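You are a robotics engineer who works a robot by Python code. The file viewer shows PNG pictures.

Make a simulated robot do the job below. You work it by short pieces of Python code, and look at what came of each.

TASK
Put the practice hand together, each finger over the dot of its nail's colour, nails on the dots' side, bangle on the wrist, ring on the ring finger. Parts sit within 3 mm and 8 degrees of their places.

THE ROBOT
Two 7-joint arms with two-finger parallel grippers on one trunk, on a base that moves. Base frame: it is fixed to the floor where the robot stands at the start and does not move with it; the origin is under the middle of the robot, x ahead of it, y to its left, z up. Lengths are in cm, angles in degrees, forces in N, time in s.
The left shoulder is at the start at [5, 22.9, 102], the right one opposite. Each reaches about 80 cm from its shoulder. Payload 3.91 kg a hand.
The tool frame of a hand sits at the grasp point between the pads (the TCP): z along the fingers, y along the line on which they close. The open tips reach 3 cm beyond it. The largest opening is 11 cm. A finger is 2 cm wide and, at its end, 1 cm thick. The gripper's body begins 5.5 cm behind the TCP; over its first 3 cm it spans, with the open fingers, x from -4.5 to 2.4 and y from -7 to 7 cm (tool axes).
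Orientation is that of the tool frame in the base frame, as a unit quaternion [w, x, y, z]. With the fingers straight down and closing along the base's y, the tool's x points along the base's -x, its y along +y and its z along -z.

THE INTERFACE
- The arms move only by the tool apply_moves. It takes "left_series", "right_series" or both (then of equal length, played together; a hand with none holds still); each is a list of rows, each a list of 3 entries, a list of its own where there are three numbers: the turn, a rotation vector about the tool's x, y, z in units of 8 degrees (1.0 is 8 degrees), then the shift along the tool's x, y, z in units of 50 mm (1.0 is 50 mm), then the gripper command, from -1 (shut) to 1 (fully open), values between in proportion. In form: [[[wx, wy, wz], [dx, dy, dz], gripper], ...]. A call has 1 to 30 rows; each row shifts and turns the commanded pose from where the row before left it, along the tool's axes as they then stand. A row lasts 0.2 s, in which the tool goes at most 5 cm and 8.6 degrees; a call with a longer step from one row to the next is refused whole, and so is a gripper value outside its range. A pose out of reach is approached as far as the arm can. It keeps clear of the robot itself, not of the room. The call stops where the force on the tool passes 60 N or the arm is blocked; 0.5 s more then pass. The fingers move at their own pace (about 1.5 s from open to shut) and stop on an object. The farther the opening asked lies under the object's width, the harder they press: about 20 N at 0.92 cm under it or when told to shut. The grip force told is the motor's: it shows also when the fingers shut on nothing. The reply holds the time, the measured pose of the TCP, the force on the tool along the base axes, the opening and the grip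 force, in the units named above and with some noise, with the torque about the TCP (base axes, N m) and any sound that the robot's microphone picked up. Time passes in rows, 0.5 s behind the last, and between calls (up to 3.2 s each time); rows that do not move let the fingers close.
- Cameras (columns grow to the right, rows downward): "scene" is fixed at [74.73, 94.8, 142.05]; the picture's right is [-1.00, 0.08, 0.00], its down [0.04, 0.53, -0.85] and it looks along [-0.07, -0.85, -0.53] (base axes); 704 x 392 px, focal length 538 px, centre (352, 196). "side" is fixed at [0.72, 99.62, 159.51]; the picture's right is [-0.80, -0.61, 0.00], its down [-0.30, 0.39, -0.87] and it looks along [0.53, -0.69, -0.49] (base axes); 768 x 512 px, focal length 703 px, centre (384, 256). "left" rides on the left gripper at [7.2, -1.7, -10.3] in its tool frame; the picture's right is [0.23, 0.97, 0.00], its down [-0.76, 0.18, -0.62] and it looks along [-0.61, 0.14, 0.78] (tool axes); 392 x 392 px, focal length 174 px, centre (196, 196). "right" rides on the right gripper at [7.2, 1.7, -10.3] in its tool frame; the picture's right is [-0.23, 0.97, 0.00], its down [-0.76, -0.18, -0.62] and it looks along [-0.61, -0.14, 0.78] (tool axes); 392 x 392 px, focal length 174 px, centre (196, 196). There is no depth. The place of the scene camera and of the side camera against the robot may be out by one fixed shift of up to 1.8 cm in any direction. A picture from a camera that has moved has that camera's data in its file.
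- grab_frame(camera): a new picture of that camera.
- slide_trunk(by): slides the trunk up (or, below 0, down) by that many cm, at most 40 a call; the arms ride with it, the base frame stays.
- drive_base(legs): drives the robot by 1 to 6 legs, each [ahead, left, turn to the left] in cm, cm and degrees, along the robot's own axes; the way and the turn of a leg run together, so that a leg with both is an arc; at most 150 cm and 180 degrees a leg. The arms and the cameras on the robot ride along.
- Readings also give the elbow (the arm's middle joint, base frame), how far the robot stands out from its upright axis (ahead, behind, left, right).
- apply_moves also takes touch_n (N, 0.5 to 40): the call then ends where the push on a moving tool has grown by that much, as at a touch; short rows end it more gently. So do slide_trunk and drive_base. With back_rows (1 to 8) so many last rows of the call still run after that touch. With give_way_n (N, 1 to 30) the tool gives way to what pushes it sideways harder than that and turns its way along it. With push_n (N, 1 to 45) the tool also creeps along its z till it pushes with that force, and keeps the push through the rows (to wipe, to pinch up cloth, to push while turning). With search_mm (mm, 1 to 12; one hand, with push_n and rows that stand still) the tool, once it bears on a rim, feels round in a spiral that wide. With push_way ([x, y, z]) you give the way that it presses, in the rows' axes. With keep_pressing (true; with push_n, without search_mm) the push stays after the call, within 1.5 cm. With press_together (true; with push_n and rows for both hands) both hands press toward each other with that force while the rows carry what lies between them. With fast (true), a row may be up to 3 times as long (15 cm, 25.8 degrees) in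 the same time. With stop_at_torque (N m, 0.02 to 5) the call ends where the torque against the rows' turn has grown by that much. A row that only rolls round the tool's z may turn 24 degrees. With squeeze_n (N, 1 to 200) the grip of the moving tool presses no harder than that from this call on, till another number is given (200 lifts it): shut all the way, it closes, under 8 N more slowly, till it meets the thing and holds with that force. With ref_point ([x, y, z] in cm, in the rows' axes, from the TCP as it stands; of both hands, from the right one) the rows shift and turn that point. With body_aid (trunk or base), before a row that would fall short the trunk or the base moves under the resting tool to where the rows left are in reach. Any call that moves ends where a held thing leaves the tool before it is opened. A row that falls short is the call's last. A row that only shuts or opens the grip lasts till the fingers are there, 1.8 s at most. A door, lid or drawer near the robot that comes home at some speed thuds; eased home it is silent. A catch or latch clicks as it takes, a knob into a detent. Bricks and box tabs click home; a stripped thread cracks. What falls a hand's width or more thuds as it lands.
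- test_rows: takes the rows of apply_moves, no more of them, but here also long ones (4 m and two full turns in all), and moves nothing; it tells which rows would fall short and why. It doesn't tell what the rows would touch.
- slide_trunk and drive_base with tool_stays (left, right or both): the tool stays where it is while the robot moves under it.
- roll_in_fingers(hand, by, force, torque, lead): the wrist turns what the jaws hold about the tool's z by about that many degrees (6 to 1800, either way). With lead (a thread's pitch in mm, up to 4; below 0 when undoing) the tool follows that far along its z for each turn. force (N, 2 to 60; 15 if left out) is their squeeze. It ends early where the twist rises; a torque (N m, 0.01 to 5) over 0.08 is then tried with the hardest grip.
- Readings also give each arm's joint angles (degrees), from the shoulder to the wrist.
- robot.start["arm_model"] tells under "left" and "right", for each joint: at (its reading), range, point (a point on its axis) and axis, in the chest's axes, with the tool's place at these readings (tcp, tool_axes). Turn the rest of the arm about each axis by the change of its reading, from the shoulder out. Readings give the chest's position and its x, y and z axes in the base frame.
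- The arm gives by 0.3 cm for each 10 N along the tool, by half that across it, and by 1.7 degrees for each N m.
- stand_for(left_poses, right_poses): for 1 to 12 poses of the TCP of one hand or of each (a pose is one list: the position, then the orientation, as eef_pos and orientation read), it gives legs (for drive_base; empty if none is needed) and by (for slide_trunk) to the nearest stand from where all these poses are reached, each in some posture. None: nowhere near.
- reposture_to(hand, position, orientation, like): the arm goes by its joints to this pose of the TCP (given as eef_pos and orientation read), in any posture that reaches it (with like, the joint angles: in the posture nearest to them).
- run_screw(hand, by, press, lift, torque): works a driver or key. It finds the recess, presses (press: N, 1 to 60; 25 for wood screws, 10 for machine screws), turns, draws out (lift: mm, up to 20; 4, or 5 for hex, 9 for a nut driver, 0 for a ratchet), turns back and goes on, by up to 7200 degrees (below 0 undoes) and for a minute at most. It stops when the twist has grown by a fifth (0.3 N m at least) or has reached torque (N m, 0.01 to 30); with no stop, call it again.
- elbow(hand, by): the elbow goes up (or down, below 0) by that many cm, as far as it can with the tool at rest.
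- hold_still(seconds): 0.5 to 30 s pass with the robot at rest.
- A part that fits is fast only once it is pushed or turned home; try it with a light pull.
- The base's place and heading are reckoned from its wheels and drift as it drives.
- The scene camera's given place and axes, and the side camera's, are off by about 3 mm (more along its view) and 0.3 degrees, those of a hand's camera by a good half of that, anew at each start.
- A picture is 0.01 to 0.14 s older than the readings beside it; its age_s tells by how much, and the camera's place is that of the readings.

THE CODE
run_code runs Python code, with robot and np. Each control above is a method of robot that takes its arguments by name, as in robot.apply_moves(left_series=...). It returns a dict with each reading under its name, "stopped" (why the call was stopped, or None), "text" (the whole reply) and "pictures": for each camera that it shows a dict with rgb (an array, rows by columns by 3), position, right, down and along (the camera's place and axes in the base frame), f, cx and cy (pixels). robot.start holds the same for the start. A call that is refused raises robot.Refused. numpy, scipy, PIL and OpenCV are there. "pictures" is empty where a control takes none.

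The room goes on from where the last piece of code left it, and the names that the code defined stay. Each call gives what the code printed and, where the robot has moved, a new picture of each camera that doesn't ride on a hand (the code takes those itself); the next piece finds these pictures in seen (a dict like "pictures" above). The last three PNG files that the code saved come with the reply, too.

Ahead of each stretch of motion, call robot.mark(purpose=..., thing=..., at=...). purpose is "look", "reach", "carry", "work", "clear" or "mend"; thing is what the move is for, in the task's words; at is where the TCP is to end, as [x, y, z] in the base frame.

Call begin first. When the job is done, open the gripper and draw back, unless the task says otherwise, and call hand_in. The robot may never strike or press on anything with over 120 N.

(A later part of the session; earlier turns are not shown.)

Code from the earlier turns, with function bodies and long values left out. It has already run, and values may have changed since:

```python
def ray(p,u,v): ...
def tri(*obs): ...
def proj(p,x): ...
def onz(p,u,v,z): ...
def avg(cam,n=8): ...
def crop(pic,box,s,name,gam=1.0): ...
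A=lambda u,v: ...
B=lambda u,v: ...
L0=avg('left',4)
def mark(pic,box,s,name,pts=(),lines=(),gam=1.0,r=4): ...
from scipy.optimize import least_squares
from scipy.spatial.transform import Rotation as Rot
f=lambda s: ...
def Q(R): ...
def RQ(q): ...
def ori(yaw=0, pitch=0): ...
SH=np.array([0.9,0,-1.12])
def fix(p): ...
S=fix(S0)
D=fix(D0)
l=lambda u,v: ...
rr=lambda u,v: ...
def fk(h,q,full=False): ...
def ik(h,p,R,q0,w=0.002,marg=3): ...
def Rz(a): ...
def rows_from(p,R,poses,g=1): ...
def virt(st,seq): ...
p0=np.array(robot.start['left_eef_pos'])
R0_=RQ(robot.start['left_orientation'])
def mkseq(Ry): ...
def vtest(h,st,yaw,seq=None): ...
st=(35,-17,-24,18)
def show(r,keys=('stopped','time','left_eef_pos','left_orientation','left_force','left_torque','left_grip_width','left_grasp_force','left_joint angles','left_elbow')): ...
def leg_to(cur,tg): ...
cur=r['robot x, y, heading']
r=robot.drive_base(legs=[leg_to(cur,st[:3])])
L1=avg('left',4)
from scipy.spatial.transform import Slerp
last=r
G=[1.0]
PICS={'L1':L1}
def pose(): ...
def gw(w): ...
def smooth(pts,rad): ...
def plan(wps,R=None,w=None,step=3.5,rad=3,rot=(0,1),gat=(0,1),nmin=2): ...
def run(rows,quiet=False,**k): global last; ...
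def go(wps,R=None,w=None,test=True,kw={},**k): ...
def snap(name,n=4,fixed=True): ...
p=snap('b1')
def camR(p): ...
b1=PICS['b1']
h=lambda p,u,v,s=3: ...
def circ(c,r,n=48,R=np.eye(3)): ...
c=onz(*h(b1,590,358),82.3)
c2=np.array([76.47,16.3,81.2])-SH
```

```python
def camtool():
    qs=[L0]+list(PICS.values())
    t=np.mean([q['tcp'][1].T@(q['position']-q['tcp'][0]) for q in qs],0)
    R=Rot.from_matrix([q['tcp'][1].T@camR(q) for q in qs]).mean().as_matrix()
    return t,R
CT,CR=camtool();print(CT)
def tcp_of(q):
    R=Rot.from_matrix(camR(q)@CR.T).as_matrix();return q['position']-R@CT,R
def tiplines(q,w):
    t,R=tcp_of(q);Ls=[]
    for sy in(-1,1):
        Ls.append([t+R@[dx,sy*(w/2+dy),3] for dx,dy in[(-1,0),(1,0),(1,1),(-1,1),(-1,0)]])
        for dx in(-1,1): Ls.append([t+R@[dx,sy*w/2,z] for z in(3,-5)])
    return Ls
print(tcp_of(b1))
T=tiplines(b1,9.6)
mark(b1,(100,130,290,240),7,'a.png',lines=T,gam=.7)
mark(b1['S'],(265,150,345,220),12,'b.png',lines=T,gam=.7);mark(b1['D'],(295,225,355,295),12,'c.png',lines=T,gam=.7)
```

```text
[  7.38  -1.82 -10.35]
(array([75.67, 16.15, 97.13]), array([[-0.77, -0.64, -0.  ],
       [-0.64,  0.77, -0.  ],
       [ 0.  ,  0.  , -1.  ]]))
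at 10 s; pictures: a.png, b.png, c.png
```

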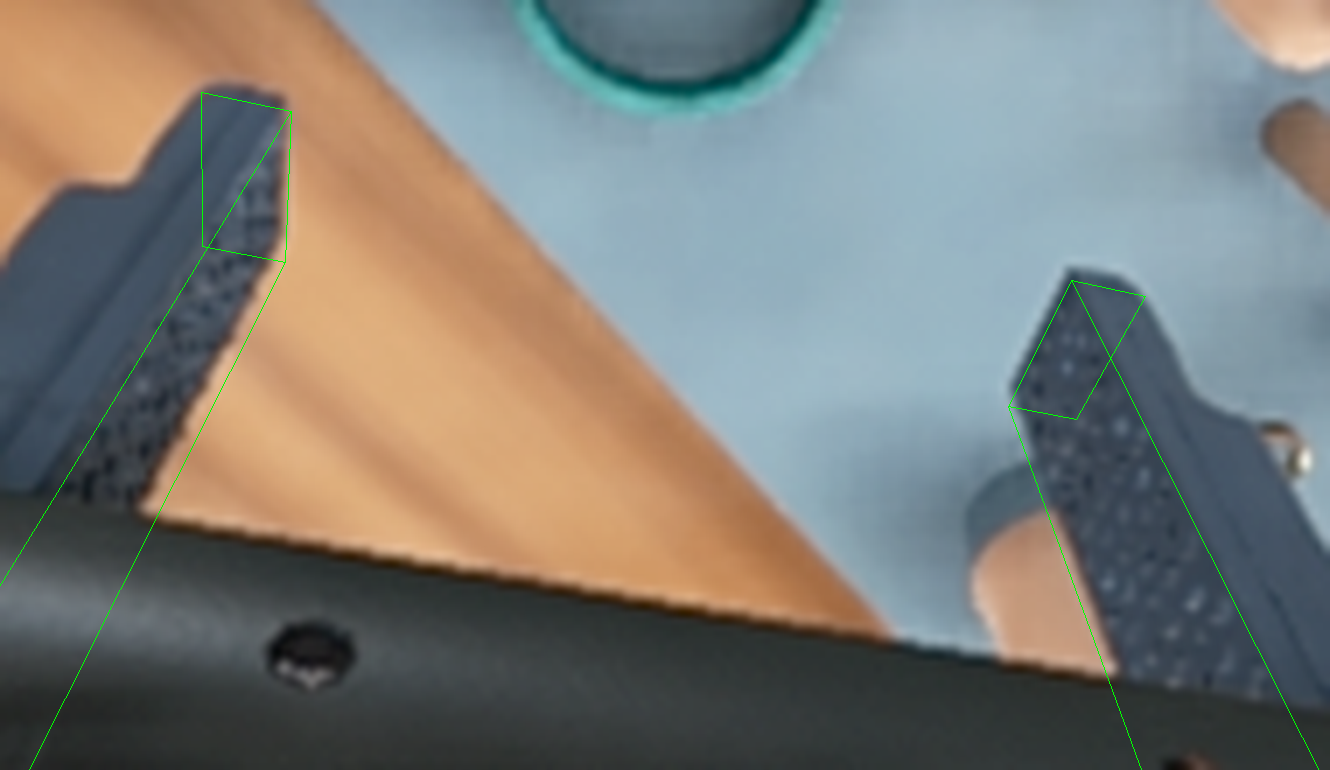

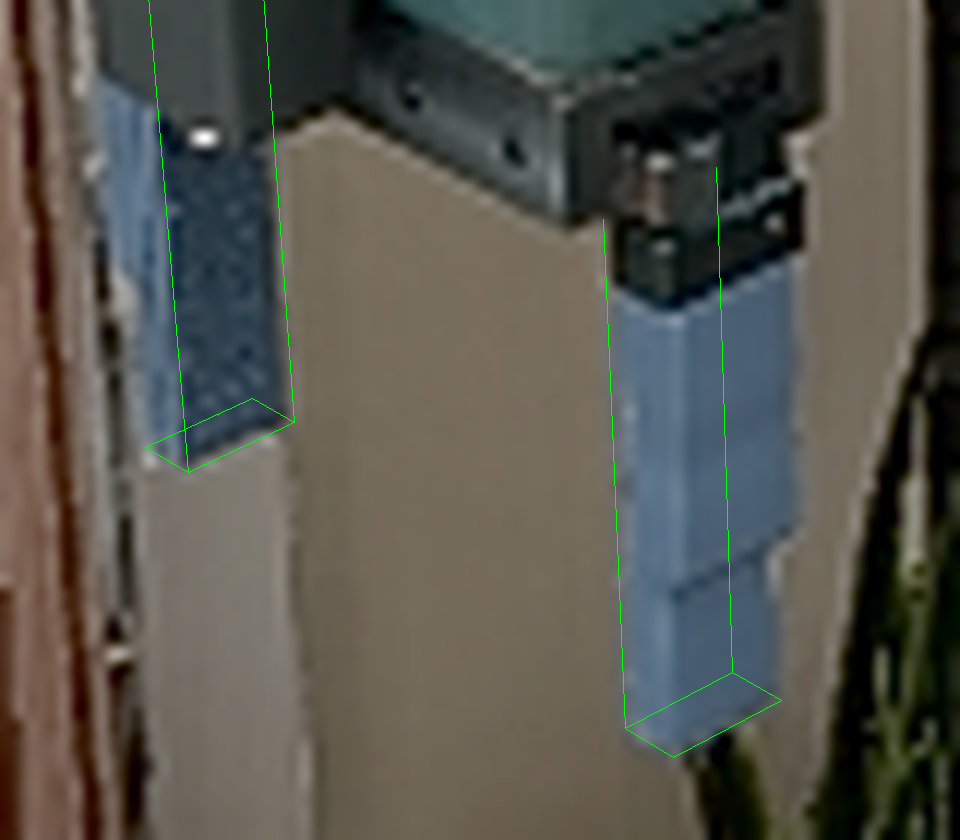

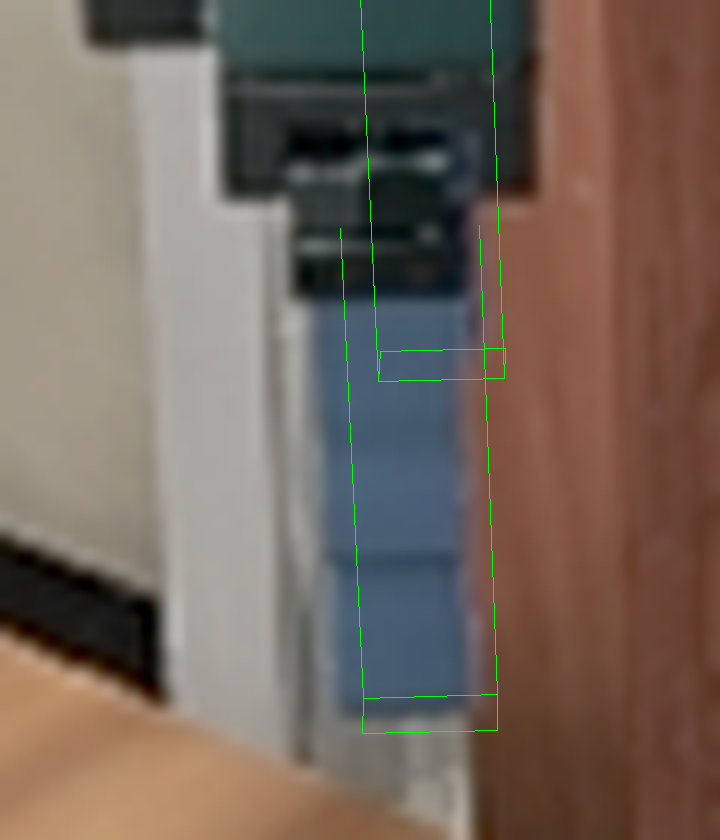

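```python
CAL={'h':np.r_[np.array([7.2,-1.7,-10.3])-CT,0,0,0],'S':np.zeros(6),'D':np.zeros(6)}
def hc(q,c=None):
    c=CAL['h'] if c is None else c
    t,R=tcp_of(q);o=dict(q);o['position']=t+R@(CT+c[:3]);M=R@Rot.from_rotvec(c[3:],degrees=True).as_matrix()@CR
    o['right'],o['down'],o['along']=M.T;o['T']=(t,R);return o
def fc(q,k,c=None):
    c=CAL[k] if c is None else c
    o=dict(q);o['position']=q['position']+c[:3];M=Rot.from_rotvec(c[3:],degrees=True).as_matrix()@camR(q)
    o['right'],o['down'],o['along']=M.T;return o
# gripper points: (pic name, cam, tool point, uv)
GO=[('b1','h',[1,-4.8,3],(100+287/7,130+96/7)),('b1','h',[-1,-4.8,3],(100+282/7,130+243/7)),('b1','h',[1,4.8,3],(100+1069/7,130+266/7)),('b1','h',[-1,4.8,3],(100+1008/7,130+391/7)),
('b1','S',[-1,-4.8,3],(265+183/12,150+464/12)),('b1','S',[1,-4.8,3],(265+285/12,150+420/12)),('b1','S',[-1,5.8,3],(265+674/12,150+752/12)),('b1','D',[0,5.8,3],(295+405/12,225+717/12))]
PO={'mfr':[('b1',(797/3,15/3)),('L1',(833/3,106/3)),('S',(240+797/6,200+236/6)),('D',(180+1108/5,230+546/5))],
'mfl':[('b1',(417/3,370/3)),('L1',(819/3,354/3)),('S',(240+174/6,200+264/6)),('D',(180+717/5,230+368/5))],
'mnr':[('b1',(998/3,604/3)),('S',(240+961/6,200+1098/6)),('D',(180+471/5,230+1060/5))],
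'hole':[('L1',(865/3,544/3)),('S',(100+417/9,200+264/9)),('D',(195+475/12,235+185/12))],
'pin':[('b1',(160+289/12,80+455/12)),('S',(240+359/6,200+309/6)),('D',(305+457/16,300+305/16))]}
def BA():
    names=list(PO)
    def cam(k,x): return fc(S,'S',x[6:12]) if k=='S' else fc(D,'D',x[12:18]) if k=='D' else hc(PICS[k],x[:6])
    x0=np.r_[CAL['h'],CAL['S'],CAL['D']]
    X0=np.concatenate([tri(*[(cam(k,x0),)+tuple(uv) for k,uv in PO[n]])[0] for n in names])
    def f(x):
        cs={k:cam(k,x) for k in set(k for n in names for k,_ in PO[n])|set(g[0] for g in GO)};res=[]
        for nm,k,pt,uv in GO:
            t,R=cs[nm]['T'];res.append((proj(cs[nm if k=='h' else k],t+R@pt)-uv)/.4)
        for i,n in enumerate(names):
            for k,uv in PO[n]: res.append((proj(cs[k],x[18+3*i:21+3*i])-uv)/.4)
        res+=[(x[:3]+CT-[7.2,-1.7,-10.3])/.1,x[3:6]/.18,x[6:9]/.6,x[9:12]/.35,x[12:15]/.6,x[15:18]/.35]
        return np.concatenate(res)
    r=least_squares(f,np.r_[x0,X0],loss='soft_l1');x=r.x
    CAL.update(h=x[:6],S=x[6:12],D=x[12:18]);print(CAL,'rms px',np.sqrt(np.mean(r.fun[:-18]**2))*.4,'max',abs(r.fun[:-18]).max()*.4)
    W={n:x[18+3*i:21+3*i] for i,n in enumerate(names)};print(W);return W
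W=BA()
H=hc(b1);Sc=fc(S,'S');Dc=fc(D,'D')
c,e=tri((H,160+440/12,80+497/12),(Sc,240+399/6,200+311/6),(Dc,305+460/16,300+336/16));print(c,e)
mark(H,(160,80,235,155),12,'a.png',lines=[circ(c,3.55),circ(c,3.1)])
mark(Dc,(305,300,365,345),16,'b.png',lines=[circ(c,3.55),circ(c-[0,0,1.2],3.55)])
```

```text
{'h': array([-0.2 ,  0.08, -0.13,  0.05,  0.2 , -0.02]), 'S': array([ 0.03, -0.35, -0.37, -0.03,  0.18,  0.05]), 'D': array([-0.04, -0.4 , -0.17,  0.15,  0.01, -0.08])} rms px 0.20967702209127892 max 0.6939596566126625
{'mfr': array([62.74, 11.02, 80.62]), 'mfl': array([82.55, 11.15, 80.83]), 'mnr': array([62.75, 44.91, 80.65]), 'hole': array([102.96,  15.41,  88.36]), 'pin': array([76.69, 14.49, 81.26])}
[75.44 15.79 82.08] [0.08144400355860405, 0.025560243393799382, 0.05904748544419782]
at 10 s; pictures: a.png, b.png
```

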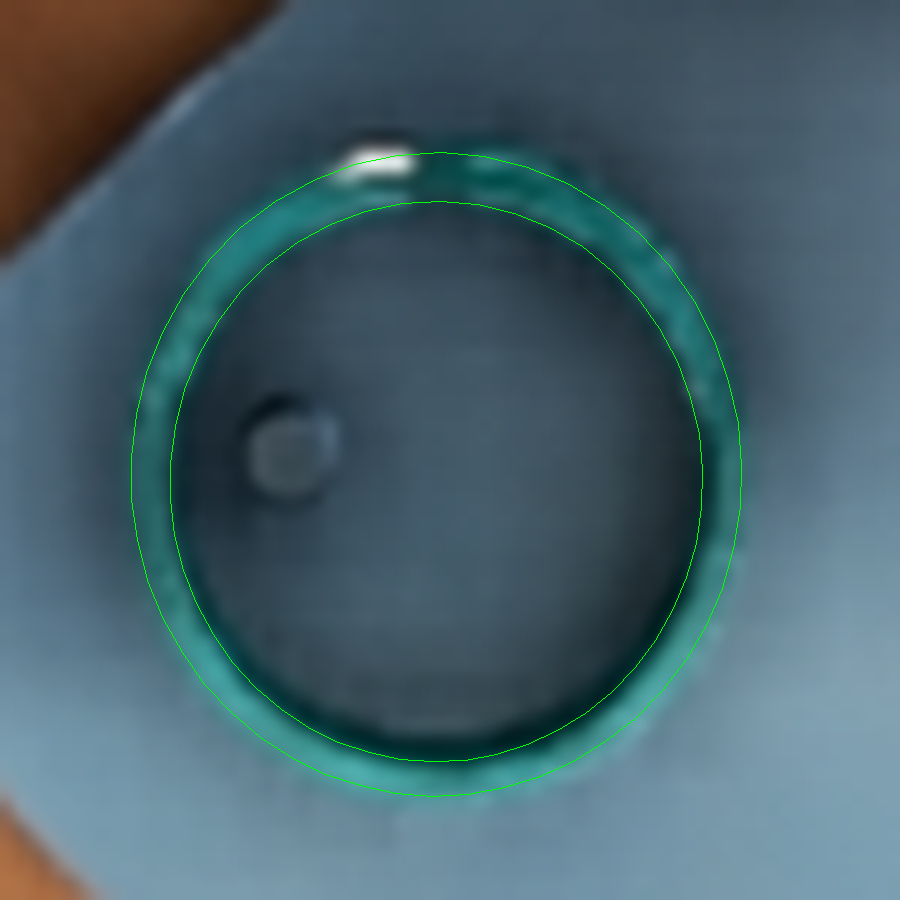

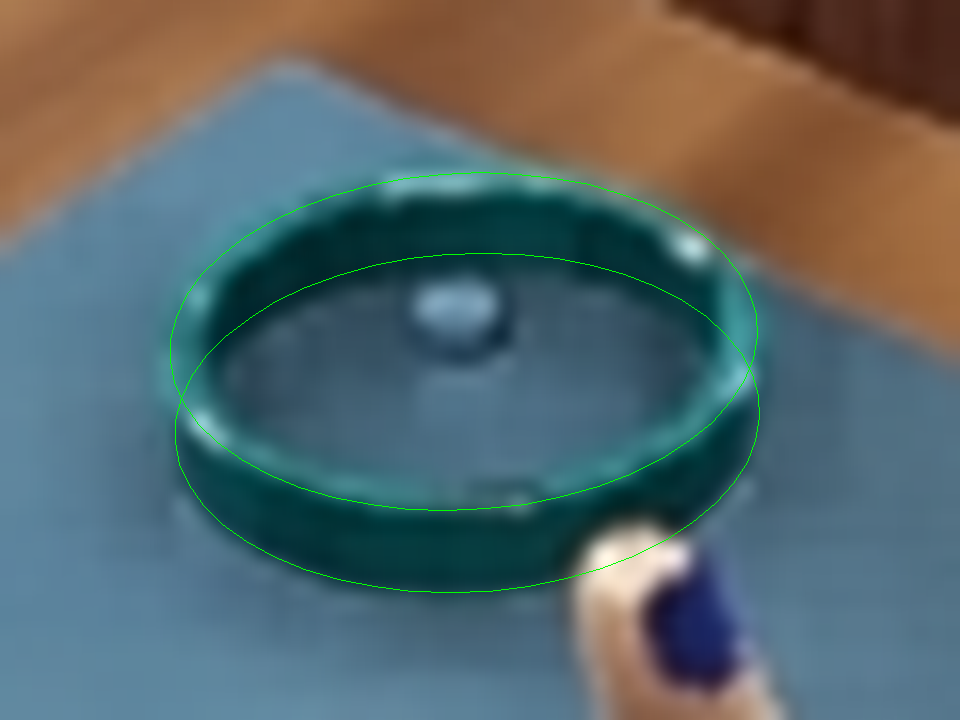

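```python
LOG=[]
def pose():
    q=robot.grab_frame(camera='left')['pictures']['left'];return tcp_of(q)
def rpose(): return np.array(last['left_eef_pos'],float),RQ(last['left_orientation'])
def snap(name,n=4,fixed=True):
    p=avg('left',n);p['tcp']=rpose();p['w']=last['left_grip_width'];PICS[name]=p
    if fixed:
        p['S']=fix(avg('scene',n));p['D']=fix(avg('side',n))
    return hc(p)
def run(rows,quiet=False,**k):
    global last
    last=robot.apply_moves(left_series=rows,**k);G[0]=rows[-1][2]
    q=robot.grab_frame(camera='left')['pictures']['left'];t,R=rpose();LOG.append((R.T@(q['position']-t),R.T@camR(q)))
    t,R=tcp_of(q);yaw=np.degrees(np.arctan2(-R[1,0],-R[0,0]))
    if not quiet: show(last);print('  TCP',t,'yaw %.2f'%yaw,'tilt',np.degrees(R[:2,2]))
    ex=[l for l in last['text'].split('\n') if not l.startswith(('left_','right_','time','trunk','robot x','stands','chest','left joints'))]
    if ex: print(ex)
    return last
def grip(w,n=1,**k): return run([[[0,0,0],[0,0,0],gw(w)]]*n,**k)
robot.mark(purpose='reach',thing='bangle',at=[75.44,15.79,84.1])
go([[75.44,15.79,90],[75.44,15.79,84.1]],ori(40),w=8.8,step=2.5)
H=snap('b2');mark(H,(100,100,290,240),6,'a.png',lines=[circ(c,3.55),circ(c,3.1)]);crop(fc(H['D'],'D'),(300,270,390,350),10,'b.png',.7)
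```

```text
stopped=None; time=12.0; eef_pos=[75.31, 16.08, 84.14]; orientation=[-0.001, -0.342, 0.94, 0.0]; force=[0.1, 0.2, -0.9]; torque=[0.0, -0.01, -0.01]; grip_width=9.02; grasp_force=0.0; joint angles=[38.7, 102.9, -84.0, 120.2, -105.6, 46.7, -91.5]; elbow=[59.42, 30.79, 124.26]
  TCP [75.3  16.04 84.19] yaw 39.93 tilt [-0.13 -0.11]
at 12 s; pictures: scene, side, a.png, b.png
```

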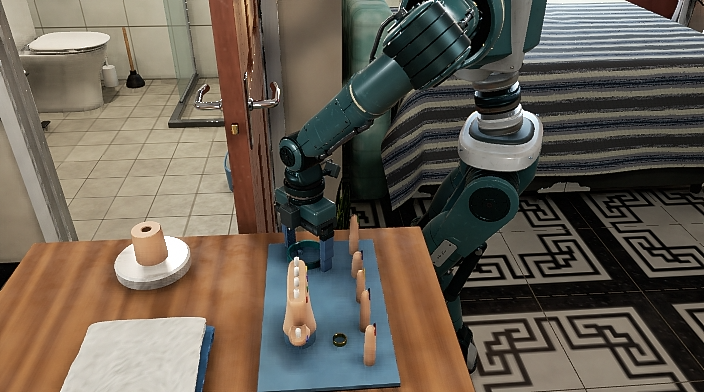

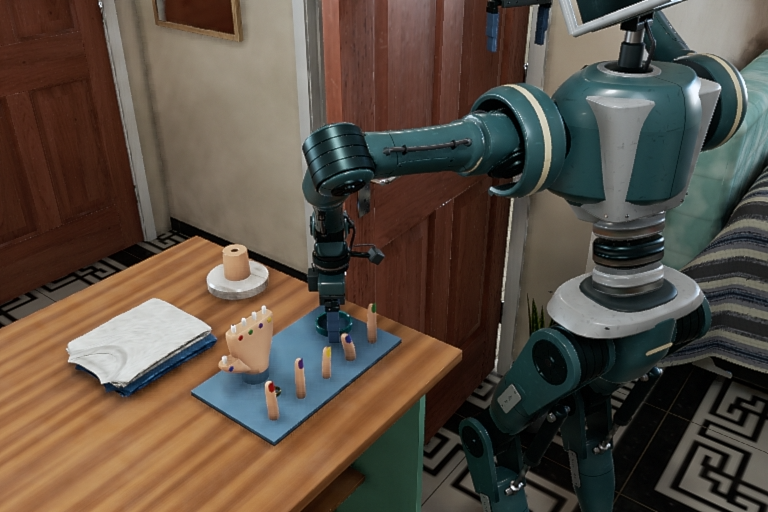

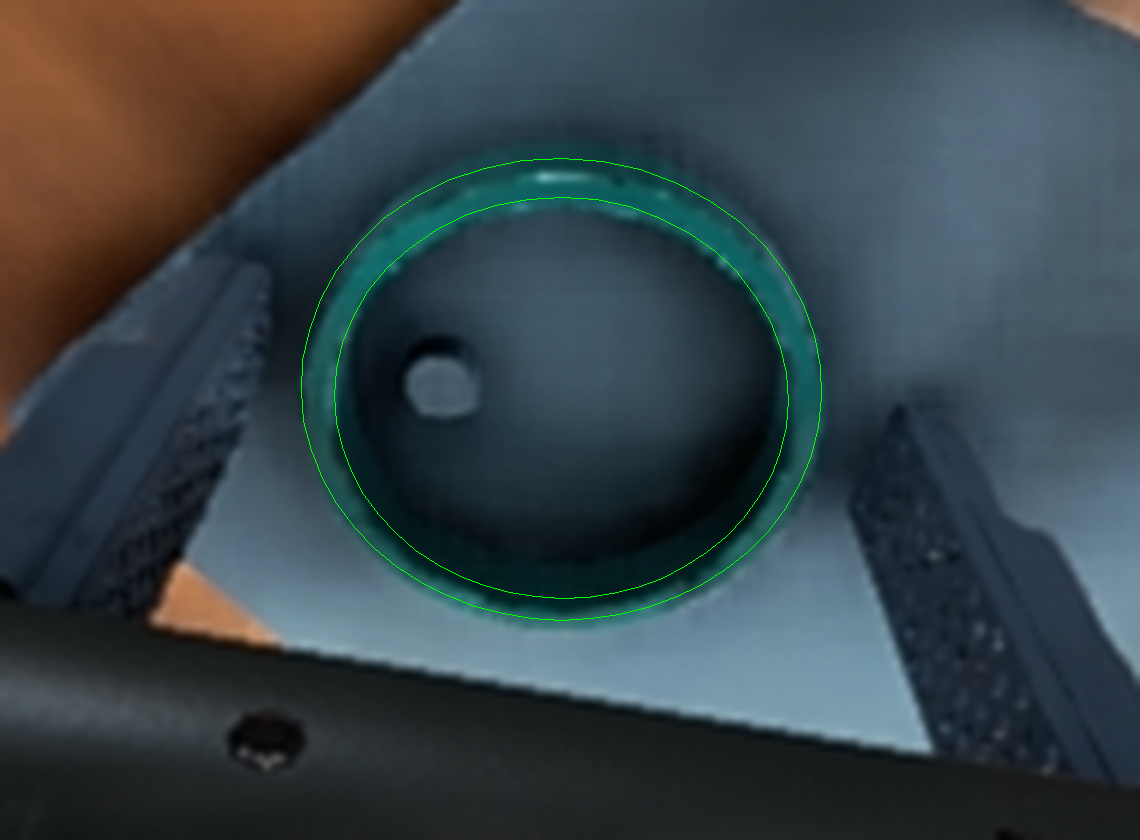

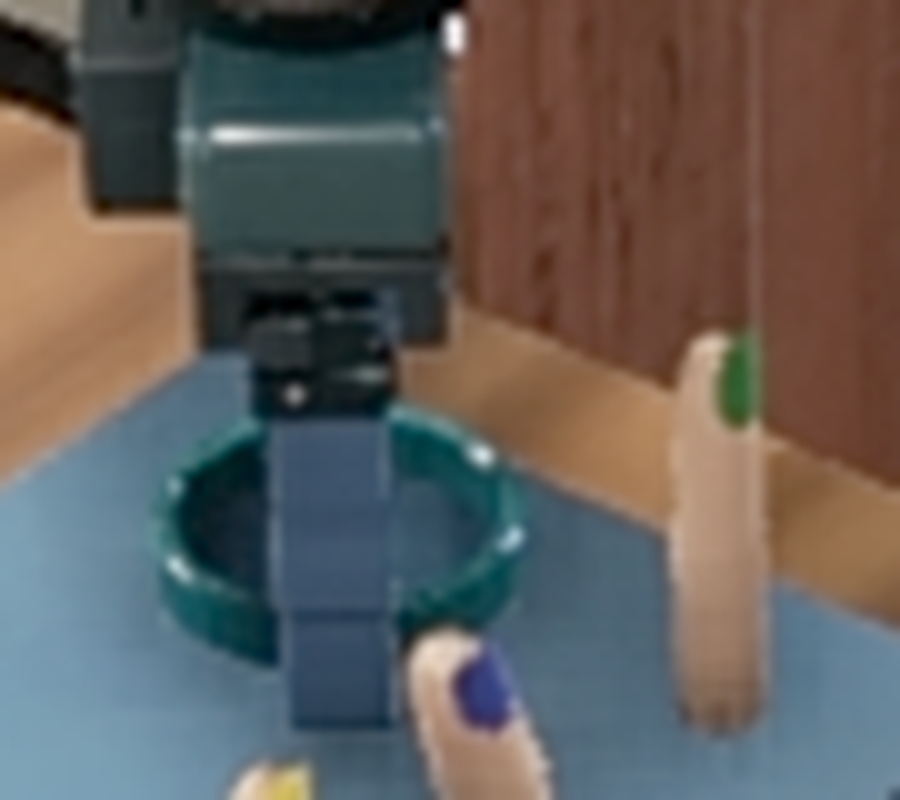

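```python
grip(0,squeeze_n=10)
assert 6.6<last['left_grip_width']<7.4
H=snap('b3',fixed=False)
robot.mark(purpose='carry',thing='bangle',at=[102.96,15.41,93.8])
go([[75.3,16.0,93.8],[89,17,94.2],[102.96,15.41,93.8]],ori(60),rad=[7,7],step=3.5,rot=(.25,1))
H=snap('b4');mark(H,(100,80,290,240),6,'a.png',lines=[circ(W['hole'],.65),circ(W['hole'],2.2)]);crop(fc(H['D'],'D'),(185,180,295,310),7,'b.png',.8)
```

```text
stopped=None; time=13.3; eef_pos=[75.36, 16.04, 84.25]; orientation=[-0.001, -0.342, 0.94, 0.0]; force=[0.3, 0.1, -0.3]; torque=[0.02, 0.02, 0.01]; grip_width=7.14; grasp_force=9.6; joint angles=[38.7, 103.0, -84.0, 120.3, -105.5, 46.8, -91.5]; elbow=[59.34, 30.71, 124.34]
  TCP [75.33 16.03 84.22] yaw 39.83 tilt [-0.    0.03]
stopped=None; time=16.3; eef_pos=[102.87, 15.14, 93.66]; orientation=[0.002, -0.501, 0.866, 0.0]; force=[-0.5, 0.6, -0.1]; torque=[-0.03, 0.02, -0.01]; grip_width=7.14; grasp_force=9.3; joint angles=[63.3, 65.0, -61.3, 58.3, -101.6, 87.5, -104.7]; elbow=[73.37, 21.04, 114.21]
  TCP [102.72  15.16  93.64] yaw 59.95 tilt [0.22 0.17]
at 16 s; pictures: scene, side, a.png, b.png
```

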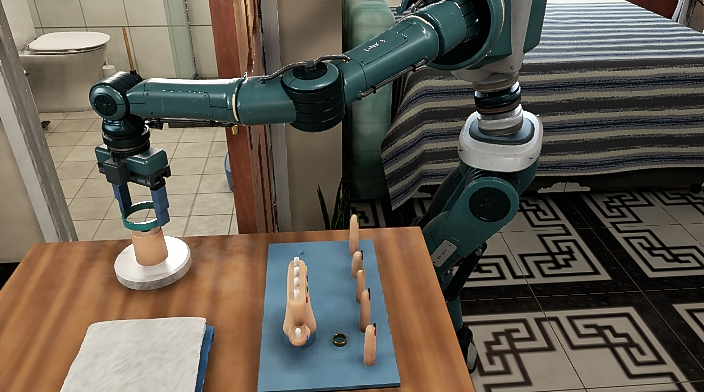

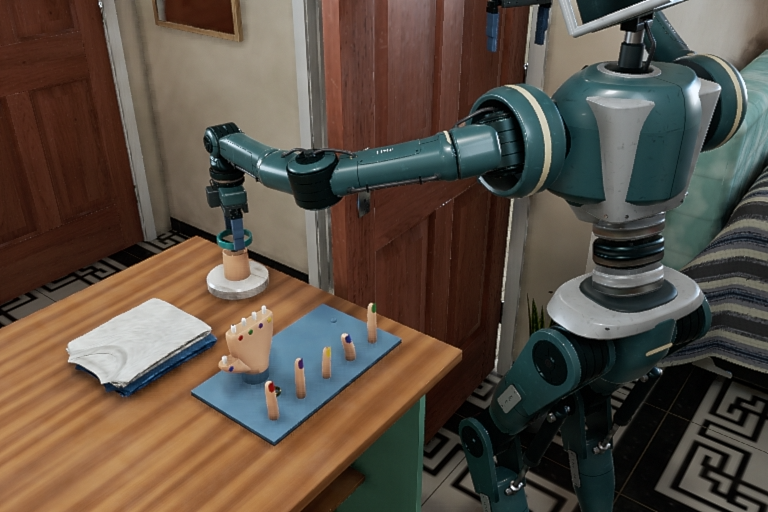

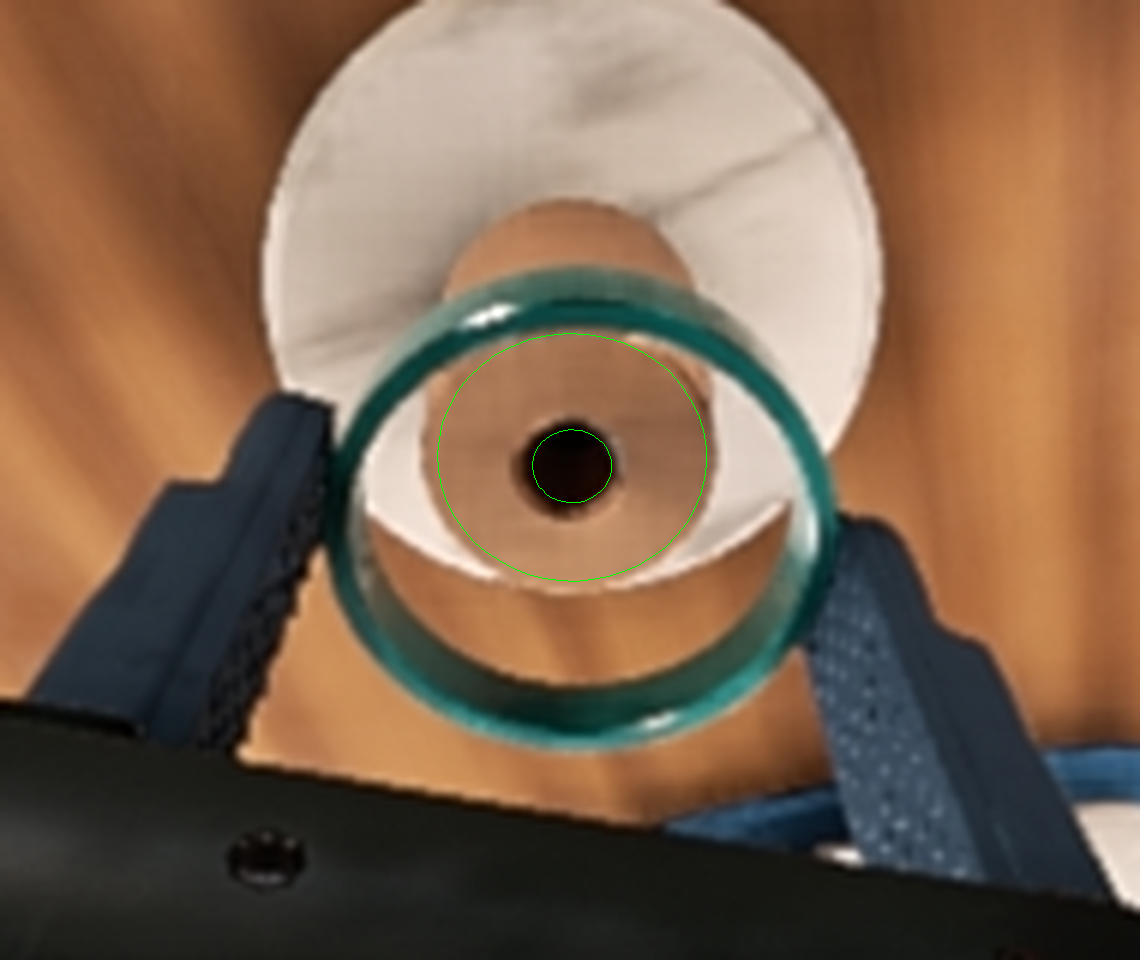

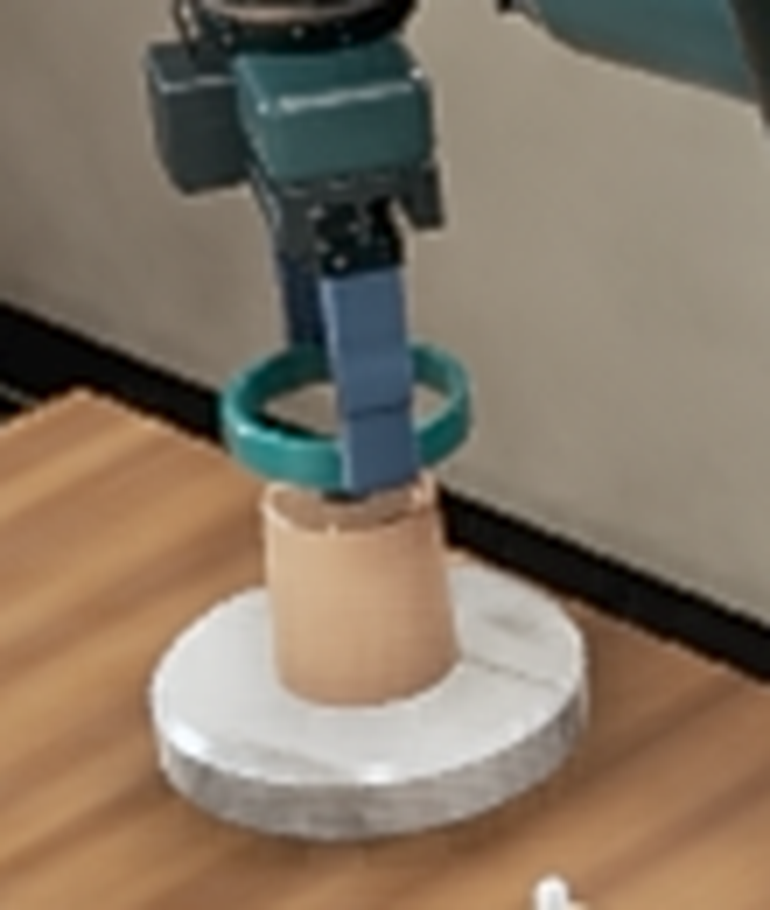

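```python
from scipy.ndimage import map_coordinates, gaussian_filter1d
def samp(img,uv): return map_coordinates(img,[uv[...,1]-.5,uv[...,0]-.5],order=3,mode='nearest')
def edges(img,uv,nrm,rng=2.5,sign=0):
    ts=np.arange(-rng,rng+.01,.1);pr=samp(img,uv[:,None,:]+ts[None,:,None]*nrm[:,None,:])
    g=gaussian_filter1d(pr,4,axis=1,order=1,mode='nearest')*10;g=abs(g) if sign==0 else g*sign
    i=g.argmax(1);return uv+ts[i][:,None]*nrm,g.max(1)*((i>1)&(i<len(ts)-2))
def cedges(p,img,c,r,R=np.eye(3),n=72,**k):
    q=proj(p,circ(c,r,n,R))[:-1];t=np.roll(q,-1,0)-np.roll(q,1,0);nr=np.c_[t[:,1],-t[:,0]];nr/=np.linalg.norm(nr,axis=1)[:,None]
    nr*=np.sign(((q-q.mean(0))*nr).sum(1))[:,None]
    return edges(img,q,nr,**k)
def fitcirc(p,img,c,r,thr=4,it=3,sel=None,**k):
    c=np.array(c,float)
    for _ in range(it):
        e,g=cedges(p,img,c,r,**k);m=g>thr
        if sel is not None: m&=sel(e)
        X=np.array([onz(p,u,v,c[2]) for u,v in e[m]])
        s=least_squares(lambda x:np.linalg.norm(X[:,:2]-x[:2],axis=1)-x[2],[c[0],c[1],r],loss='cauchy',f_scale=.03)
        c[:2]=s.x[:2];r=s.x[2]
    return c,round(r,3),round(float(np.median(abs(s.fun))),3),int(m.sum())
H4=hc(PICS['b4']);I=H4['rgbf'];t,R=H4['T']
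teal=(I[...,0]-I[...,1])
for z in(2.2,):
    print('outer top far',fitcirc(H4,I[...,0],t+R@[0,0,z],3.55,sign=1,sel=lambda e:e[:,1]>160),t+R@[0,0,z])
print('outer bottom near',fitcirc(H4,I[...,0],t+R@[0,0,3.4],3.55,sign=1,sel=lambda e:e[:,1]<158))
hole,e=tri((H4,100+569/6,80+469/6),(Sc,100+417/9,200+264/9),(Dc,195+475/12,235+185/12));print(hole,e)
print('hole',fitcirc(H4,I.mean(2),hole,.8,sign=1))
for z in(81.6,82,82.4): print('base',fitcirc(H4,I[...,2],[hole[0],hole[1],z],6.2,sign=-1,rng=4,sel=lambda e:e[:,1]>115))
mark(Dc,(195,235,285,310),12,'b.png',lines=[circ([hole[0],hole[1],82.2],6.2),circ([hole[0],hole[1],82.2],2.6),circ(hole,2.3)])
crop(H4,(155,105,245,210),10,'a.png')
```

```text
outer top far (array([102.78,  15.27,  91.44]), np.float64(3.59), 0.017, 44) [102.73  15.16  91.44]
outer bottom near (array([102.76,  15.22,  90.24]), np.float64(3.469), 0.022, 31)
[102.98  15.42  88.36] [0.029754770326359852, 0.05080774664159727, 0.039463314607573435]
hole (array([103.01,  15.38,  88.36]), np.float64(0.771), 0.011, 72)
base (array([103.07,  15.6 ,  81.6 ]), np.float64(6.575), 0.016, 43)
base (array([103.02,  15.47,  82.  ]), np.float64(6.455), 0.015, 43)
base (array([102.97,  15.34,  82.4 ]), np.float64(6.34), 0.016, 43)
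at 16 s; pictures: b.png, a.png
```

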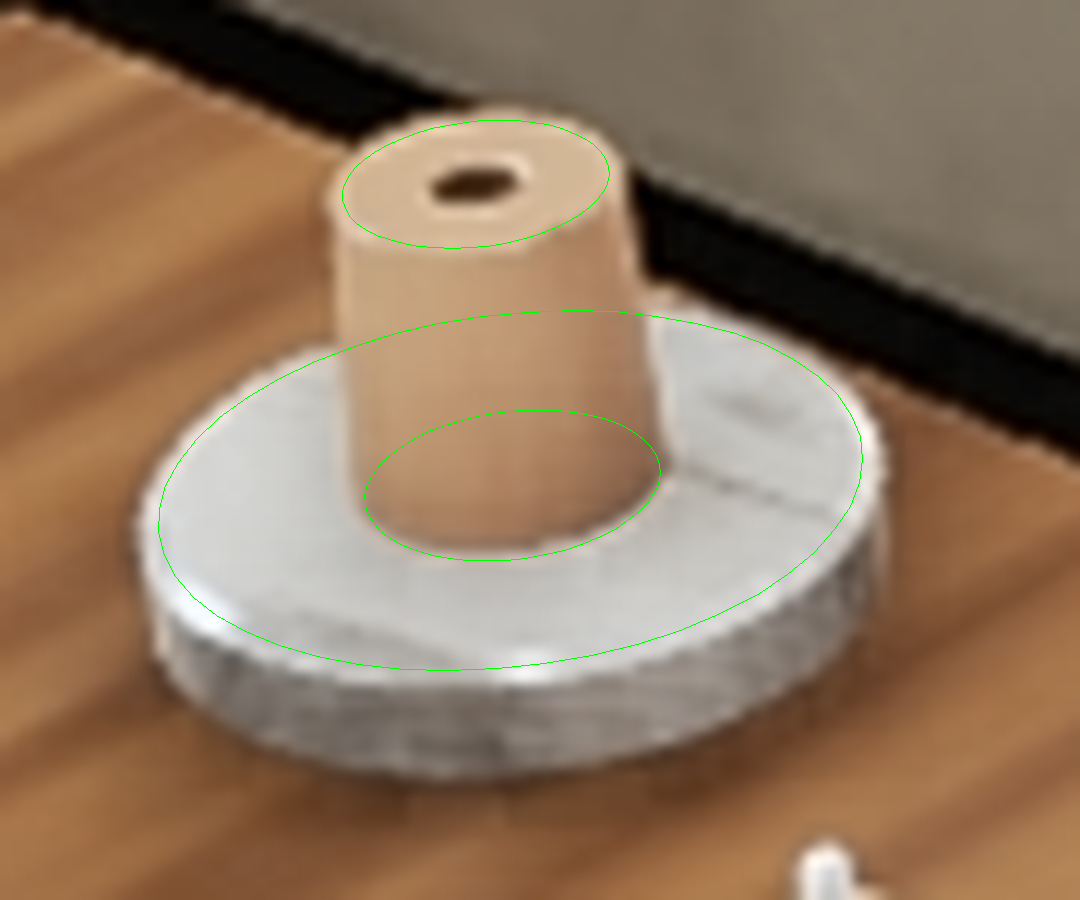

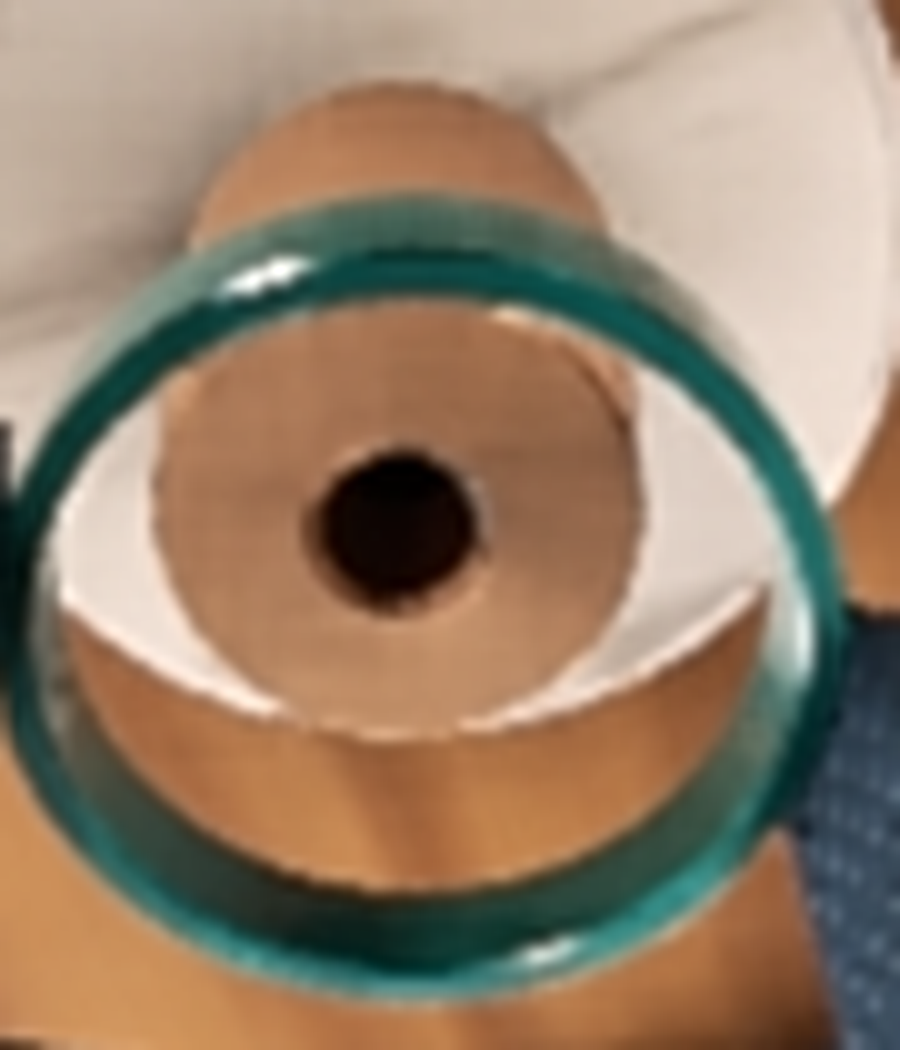

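```python
CMD=[np.array([102.85,15.28,93.7]),ori(60)]
_run=run
def run(rows,quiet=False,**k):
    r=_run(rows,quiet,**k)
    for w,d,g in rows:
        CMD[0]=CMD[0]+CMD[1]@np.array(d)*5;CMD[1]=CMD[1]@Rot.from_rotvec(np.array(w)*8,degrees=True).as_matrix()
    t,R=pose()
    print('  meas-cmd',t-CMD[0],Rot.from_matrix(R@CMD[1].T).as_rotvec(degrees=True))
    if r['stopped'] or 'push_n' in k or 'give_way_n' in k: CMD[:]=[t,R]
    return r
robot.mark(purpose='carry',thing='bangle',at=[102.96,15.31,85.7])
go([[102.96,15.31,92],[102.96,15.31,86.6]],ori(60),step=1.6)
H=snap('b5');I=H['rgbf'];t,R=H['T']
print('outer top far',fitcirc(H,I[...,0],t+R@[0,0,2.2],3.55,sign=1,sel=lambda e:e[:,1]>160),t+R@[0,0,2.2])
print('outer bottom near',fitcirc(H,I[...,0],t+R@[0,0,3.4],3.55,sign=1,sel=lambda e:e[:,1]<158))
print('hole',fitcirc(H,I.mean(2),hole,.8,sign=1))
crop(H,(100,80,290,240),6,'a.png');crop(H['D'],(185,200,295,310),7,'b.png',.8)
```

```text
stopped=None; time=18.0; eef_pos=[103.26, 15.72, 86.54]; orientation=[0.002, -0.501, 0.866, 0.0]; force=[-0.7, 0.6, -0.3]; torque=[-0.01, -0.03, 0.03]; grip_width=7.14; grasp_force=9.1; joint angles=[57.6, 60.0, -62.5, 49.1, -101.2, 78.8, -109.1]; elbow=[74.04, 19.25, 111.61]
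  TCP [103.15  15.71  86.57] yaw 60.12 tilt [0.05 0.14]
  meas-cmd [ 0.09  0.29 -0.09] [ 0.32 -0.27  0.06]
outer top far (array([103.2 ,  15.86,  84.37]), np.float64(3.588), 0.028, 29) [103.15  15.71  84.37]
outer bottom near (array([103.4 ,  15.77,  83.17]), np.float64(3.65), 0.048, 32)
hole (array([103.  ,  15.25,  88.36]), np.float64(0.775), 0.009, 72)
at 18 s; pictures: scene, side, a.png, b.png
```

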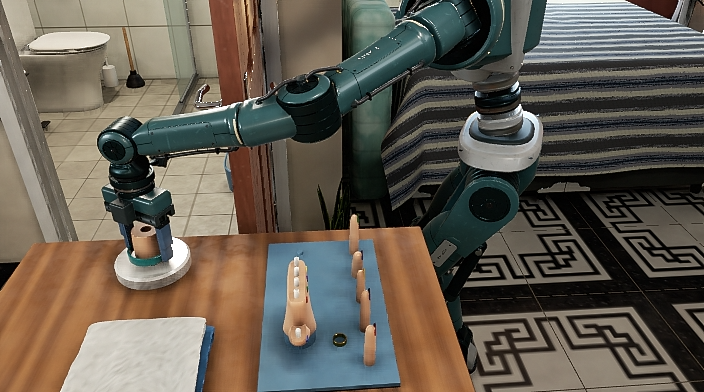

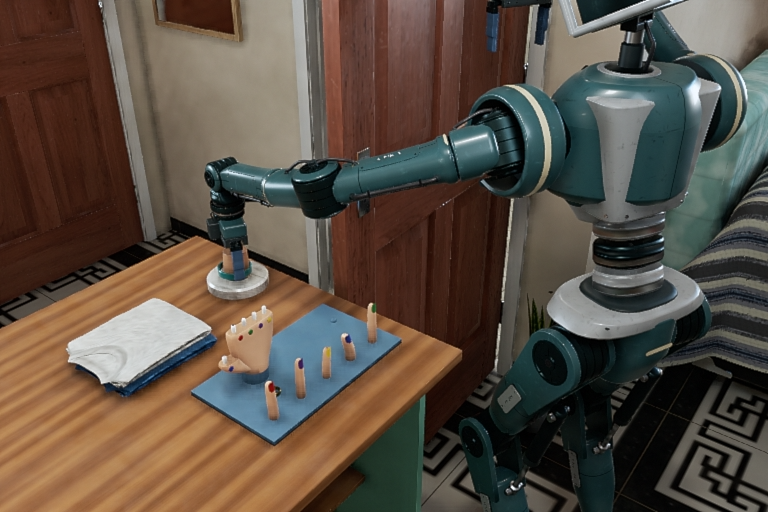

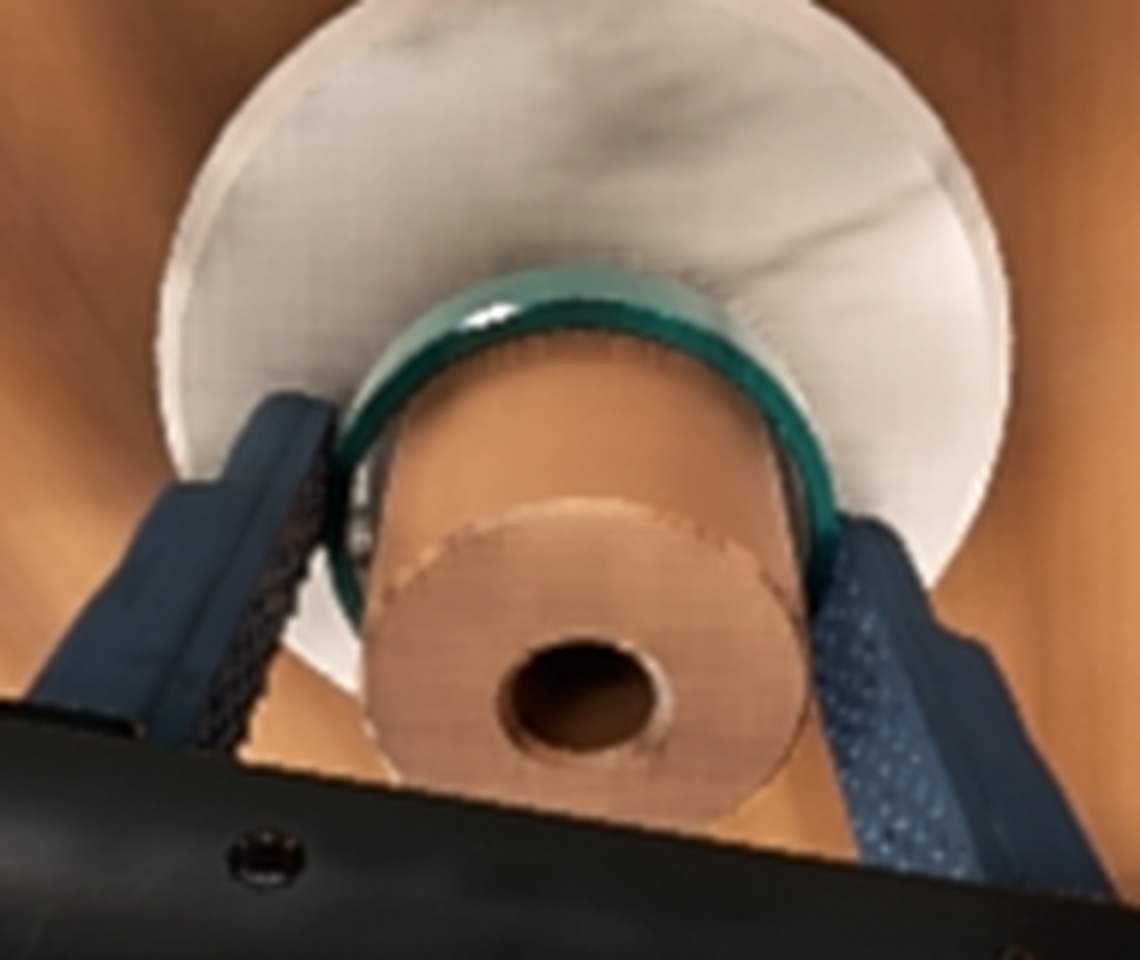

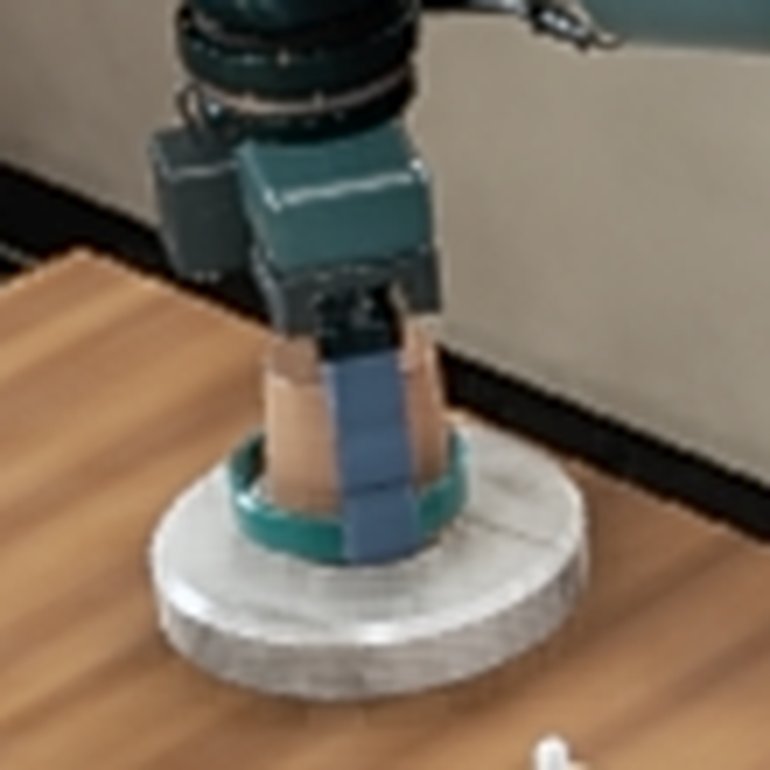

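```python
H5=hc(PICS['b5'])
for z in(81.8,82.1): print('base',fitcirc(H5,H5['rgbf'][...,2],[hole[0],hole[1],z],6.4,sign=-1,rng=4,sel=lambda e:e[:,1]>125),fitcirc(H4,H4['rgbf'][...,2],[hole[0],hole[1],z],6.4,sign=-1,rng=4,sel=lambda e:e[:,1]>115))
def rel(ds,w=None,**k):
    R=pose()[1];g=G[0] if w is None else gw(w)
    return run([[[0,0,0],(R.T@np.array(d,float)/5).tolist(),g] for d in ds],**k)
rel([[-.08,-.2,-.25],[-.07,-.18,-.25]]+[[0,0,-.15]]*6,touch_n=3)
H=snap('b6');I=H['rgbf'];t,R=H['T']
print('hole',fitcirc(H,I.mean(2),[103,15.4,88.15],.8,sign=1),'bangle',t+R@[-.12,0,2.8])
print(fitcirc(H,I[...,2],[hole[0],hole[1],82.05],6.4,sign=-1,rng=4,sel=lambda e:e[:,1]>125))
crop(H,(100,80,290,240),6,'a.png');crop(H['D'],(185,200,295,310),7,'b.png',.8)
```

```text
base (array([103.04,  15.52,  81.8 ]), np.float64(6.501), 0.013, 30) (array([103.04,  15.54,  81.8 ]), np.float64(6.517), 0.015, 43)
base (array([103.  ,  15.38,  82.1 ]), np.float64(6.373), 0.014, 30) (array([103.01,  15.44,  82.1 ]), np.float64(6.425), 0.015, 43)
stopped=stopped in row 8 (left hand): the force on the tool changed by as much as was asked; the commanded pose now lies on the row's line, as far along as the tool got; time=20.1; eef_pos=[103.08, 15.05, 85.78]; orientation=[-0.002, -0.501, 0.866, 0.0]; force=[-0.3, -0.5, 0.6]; torque=[0.02, 0.04, -0.02]; grip_width=7.14; grasp_force=9.0; joint angles=[56.9, 59.3, -62.6, 48.9, -101.0, 78.2, -108.7]; elbow=[73.96, 18.96, 111.26]
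  TCP [102.94  15.18  85.79] yaw 60.07 tilt [-0.18 -0.08]
["stopped in row 8 (left hand): the force on the tool changed by as much as was asked; the commanded pose now lies on the row's line, as far along as the tool got"]
  meas-cmd [0.04 0.15 0.53] [ 0.1  -0.03  0.02]
hole (array([103.06,  15.53,  88.15]), np.float64(0.806), 0.011, 48) bangle [102.99  15.28  82.99]
(array([103.02,  15.48,  82.05]), np.float64(6.419), 0.009, 36)
at 20 s; pictures: scene, side, a.png, b.png
```

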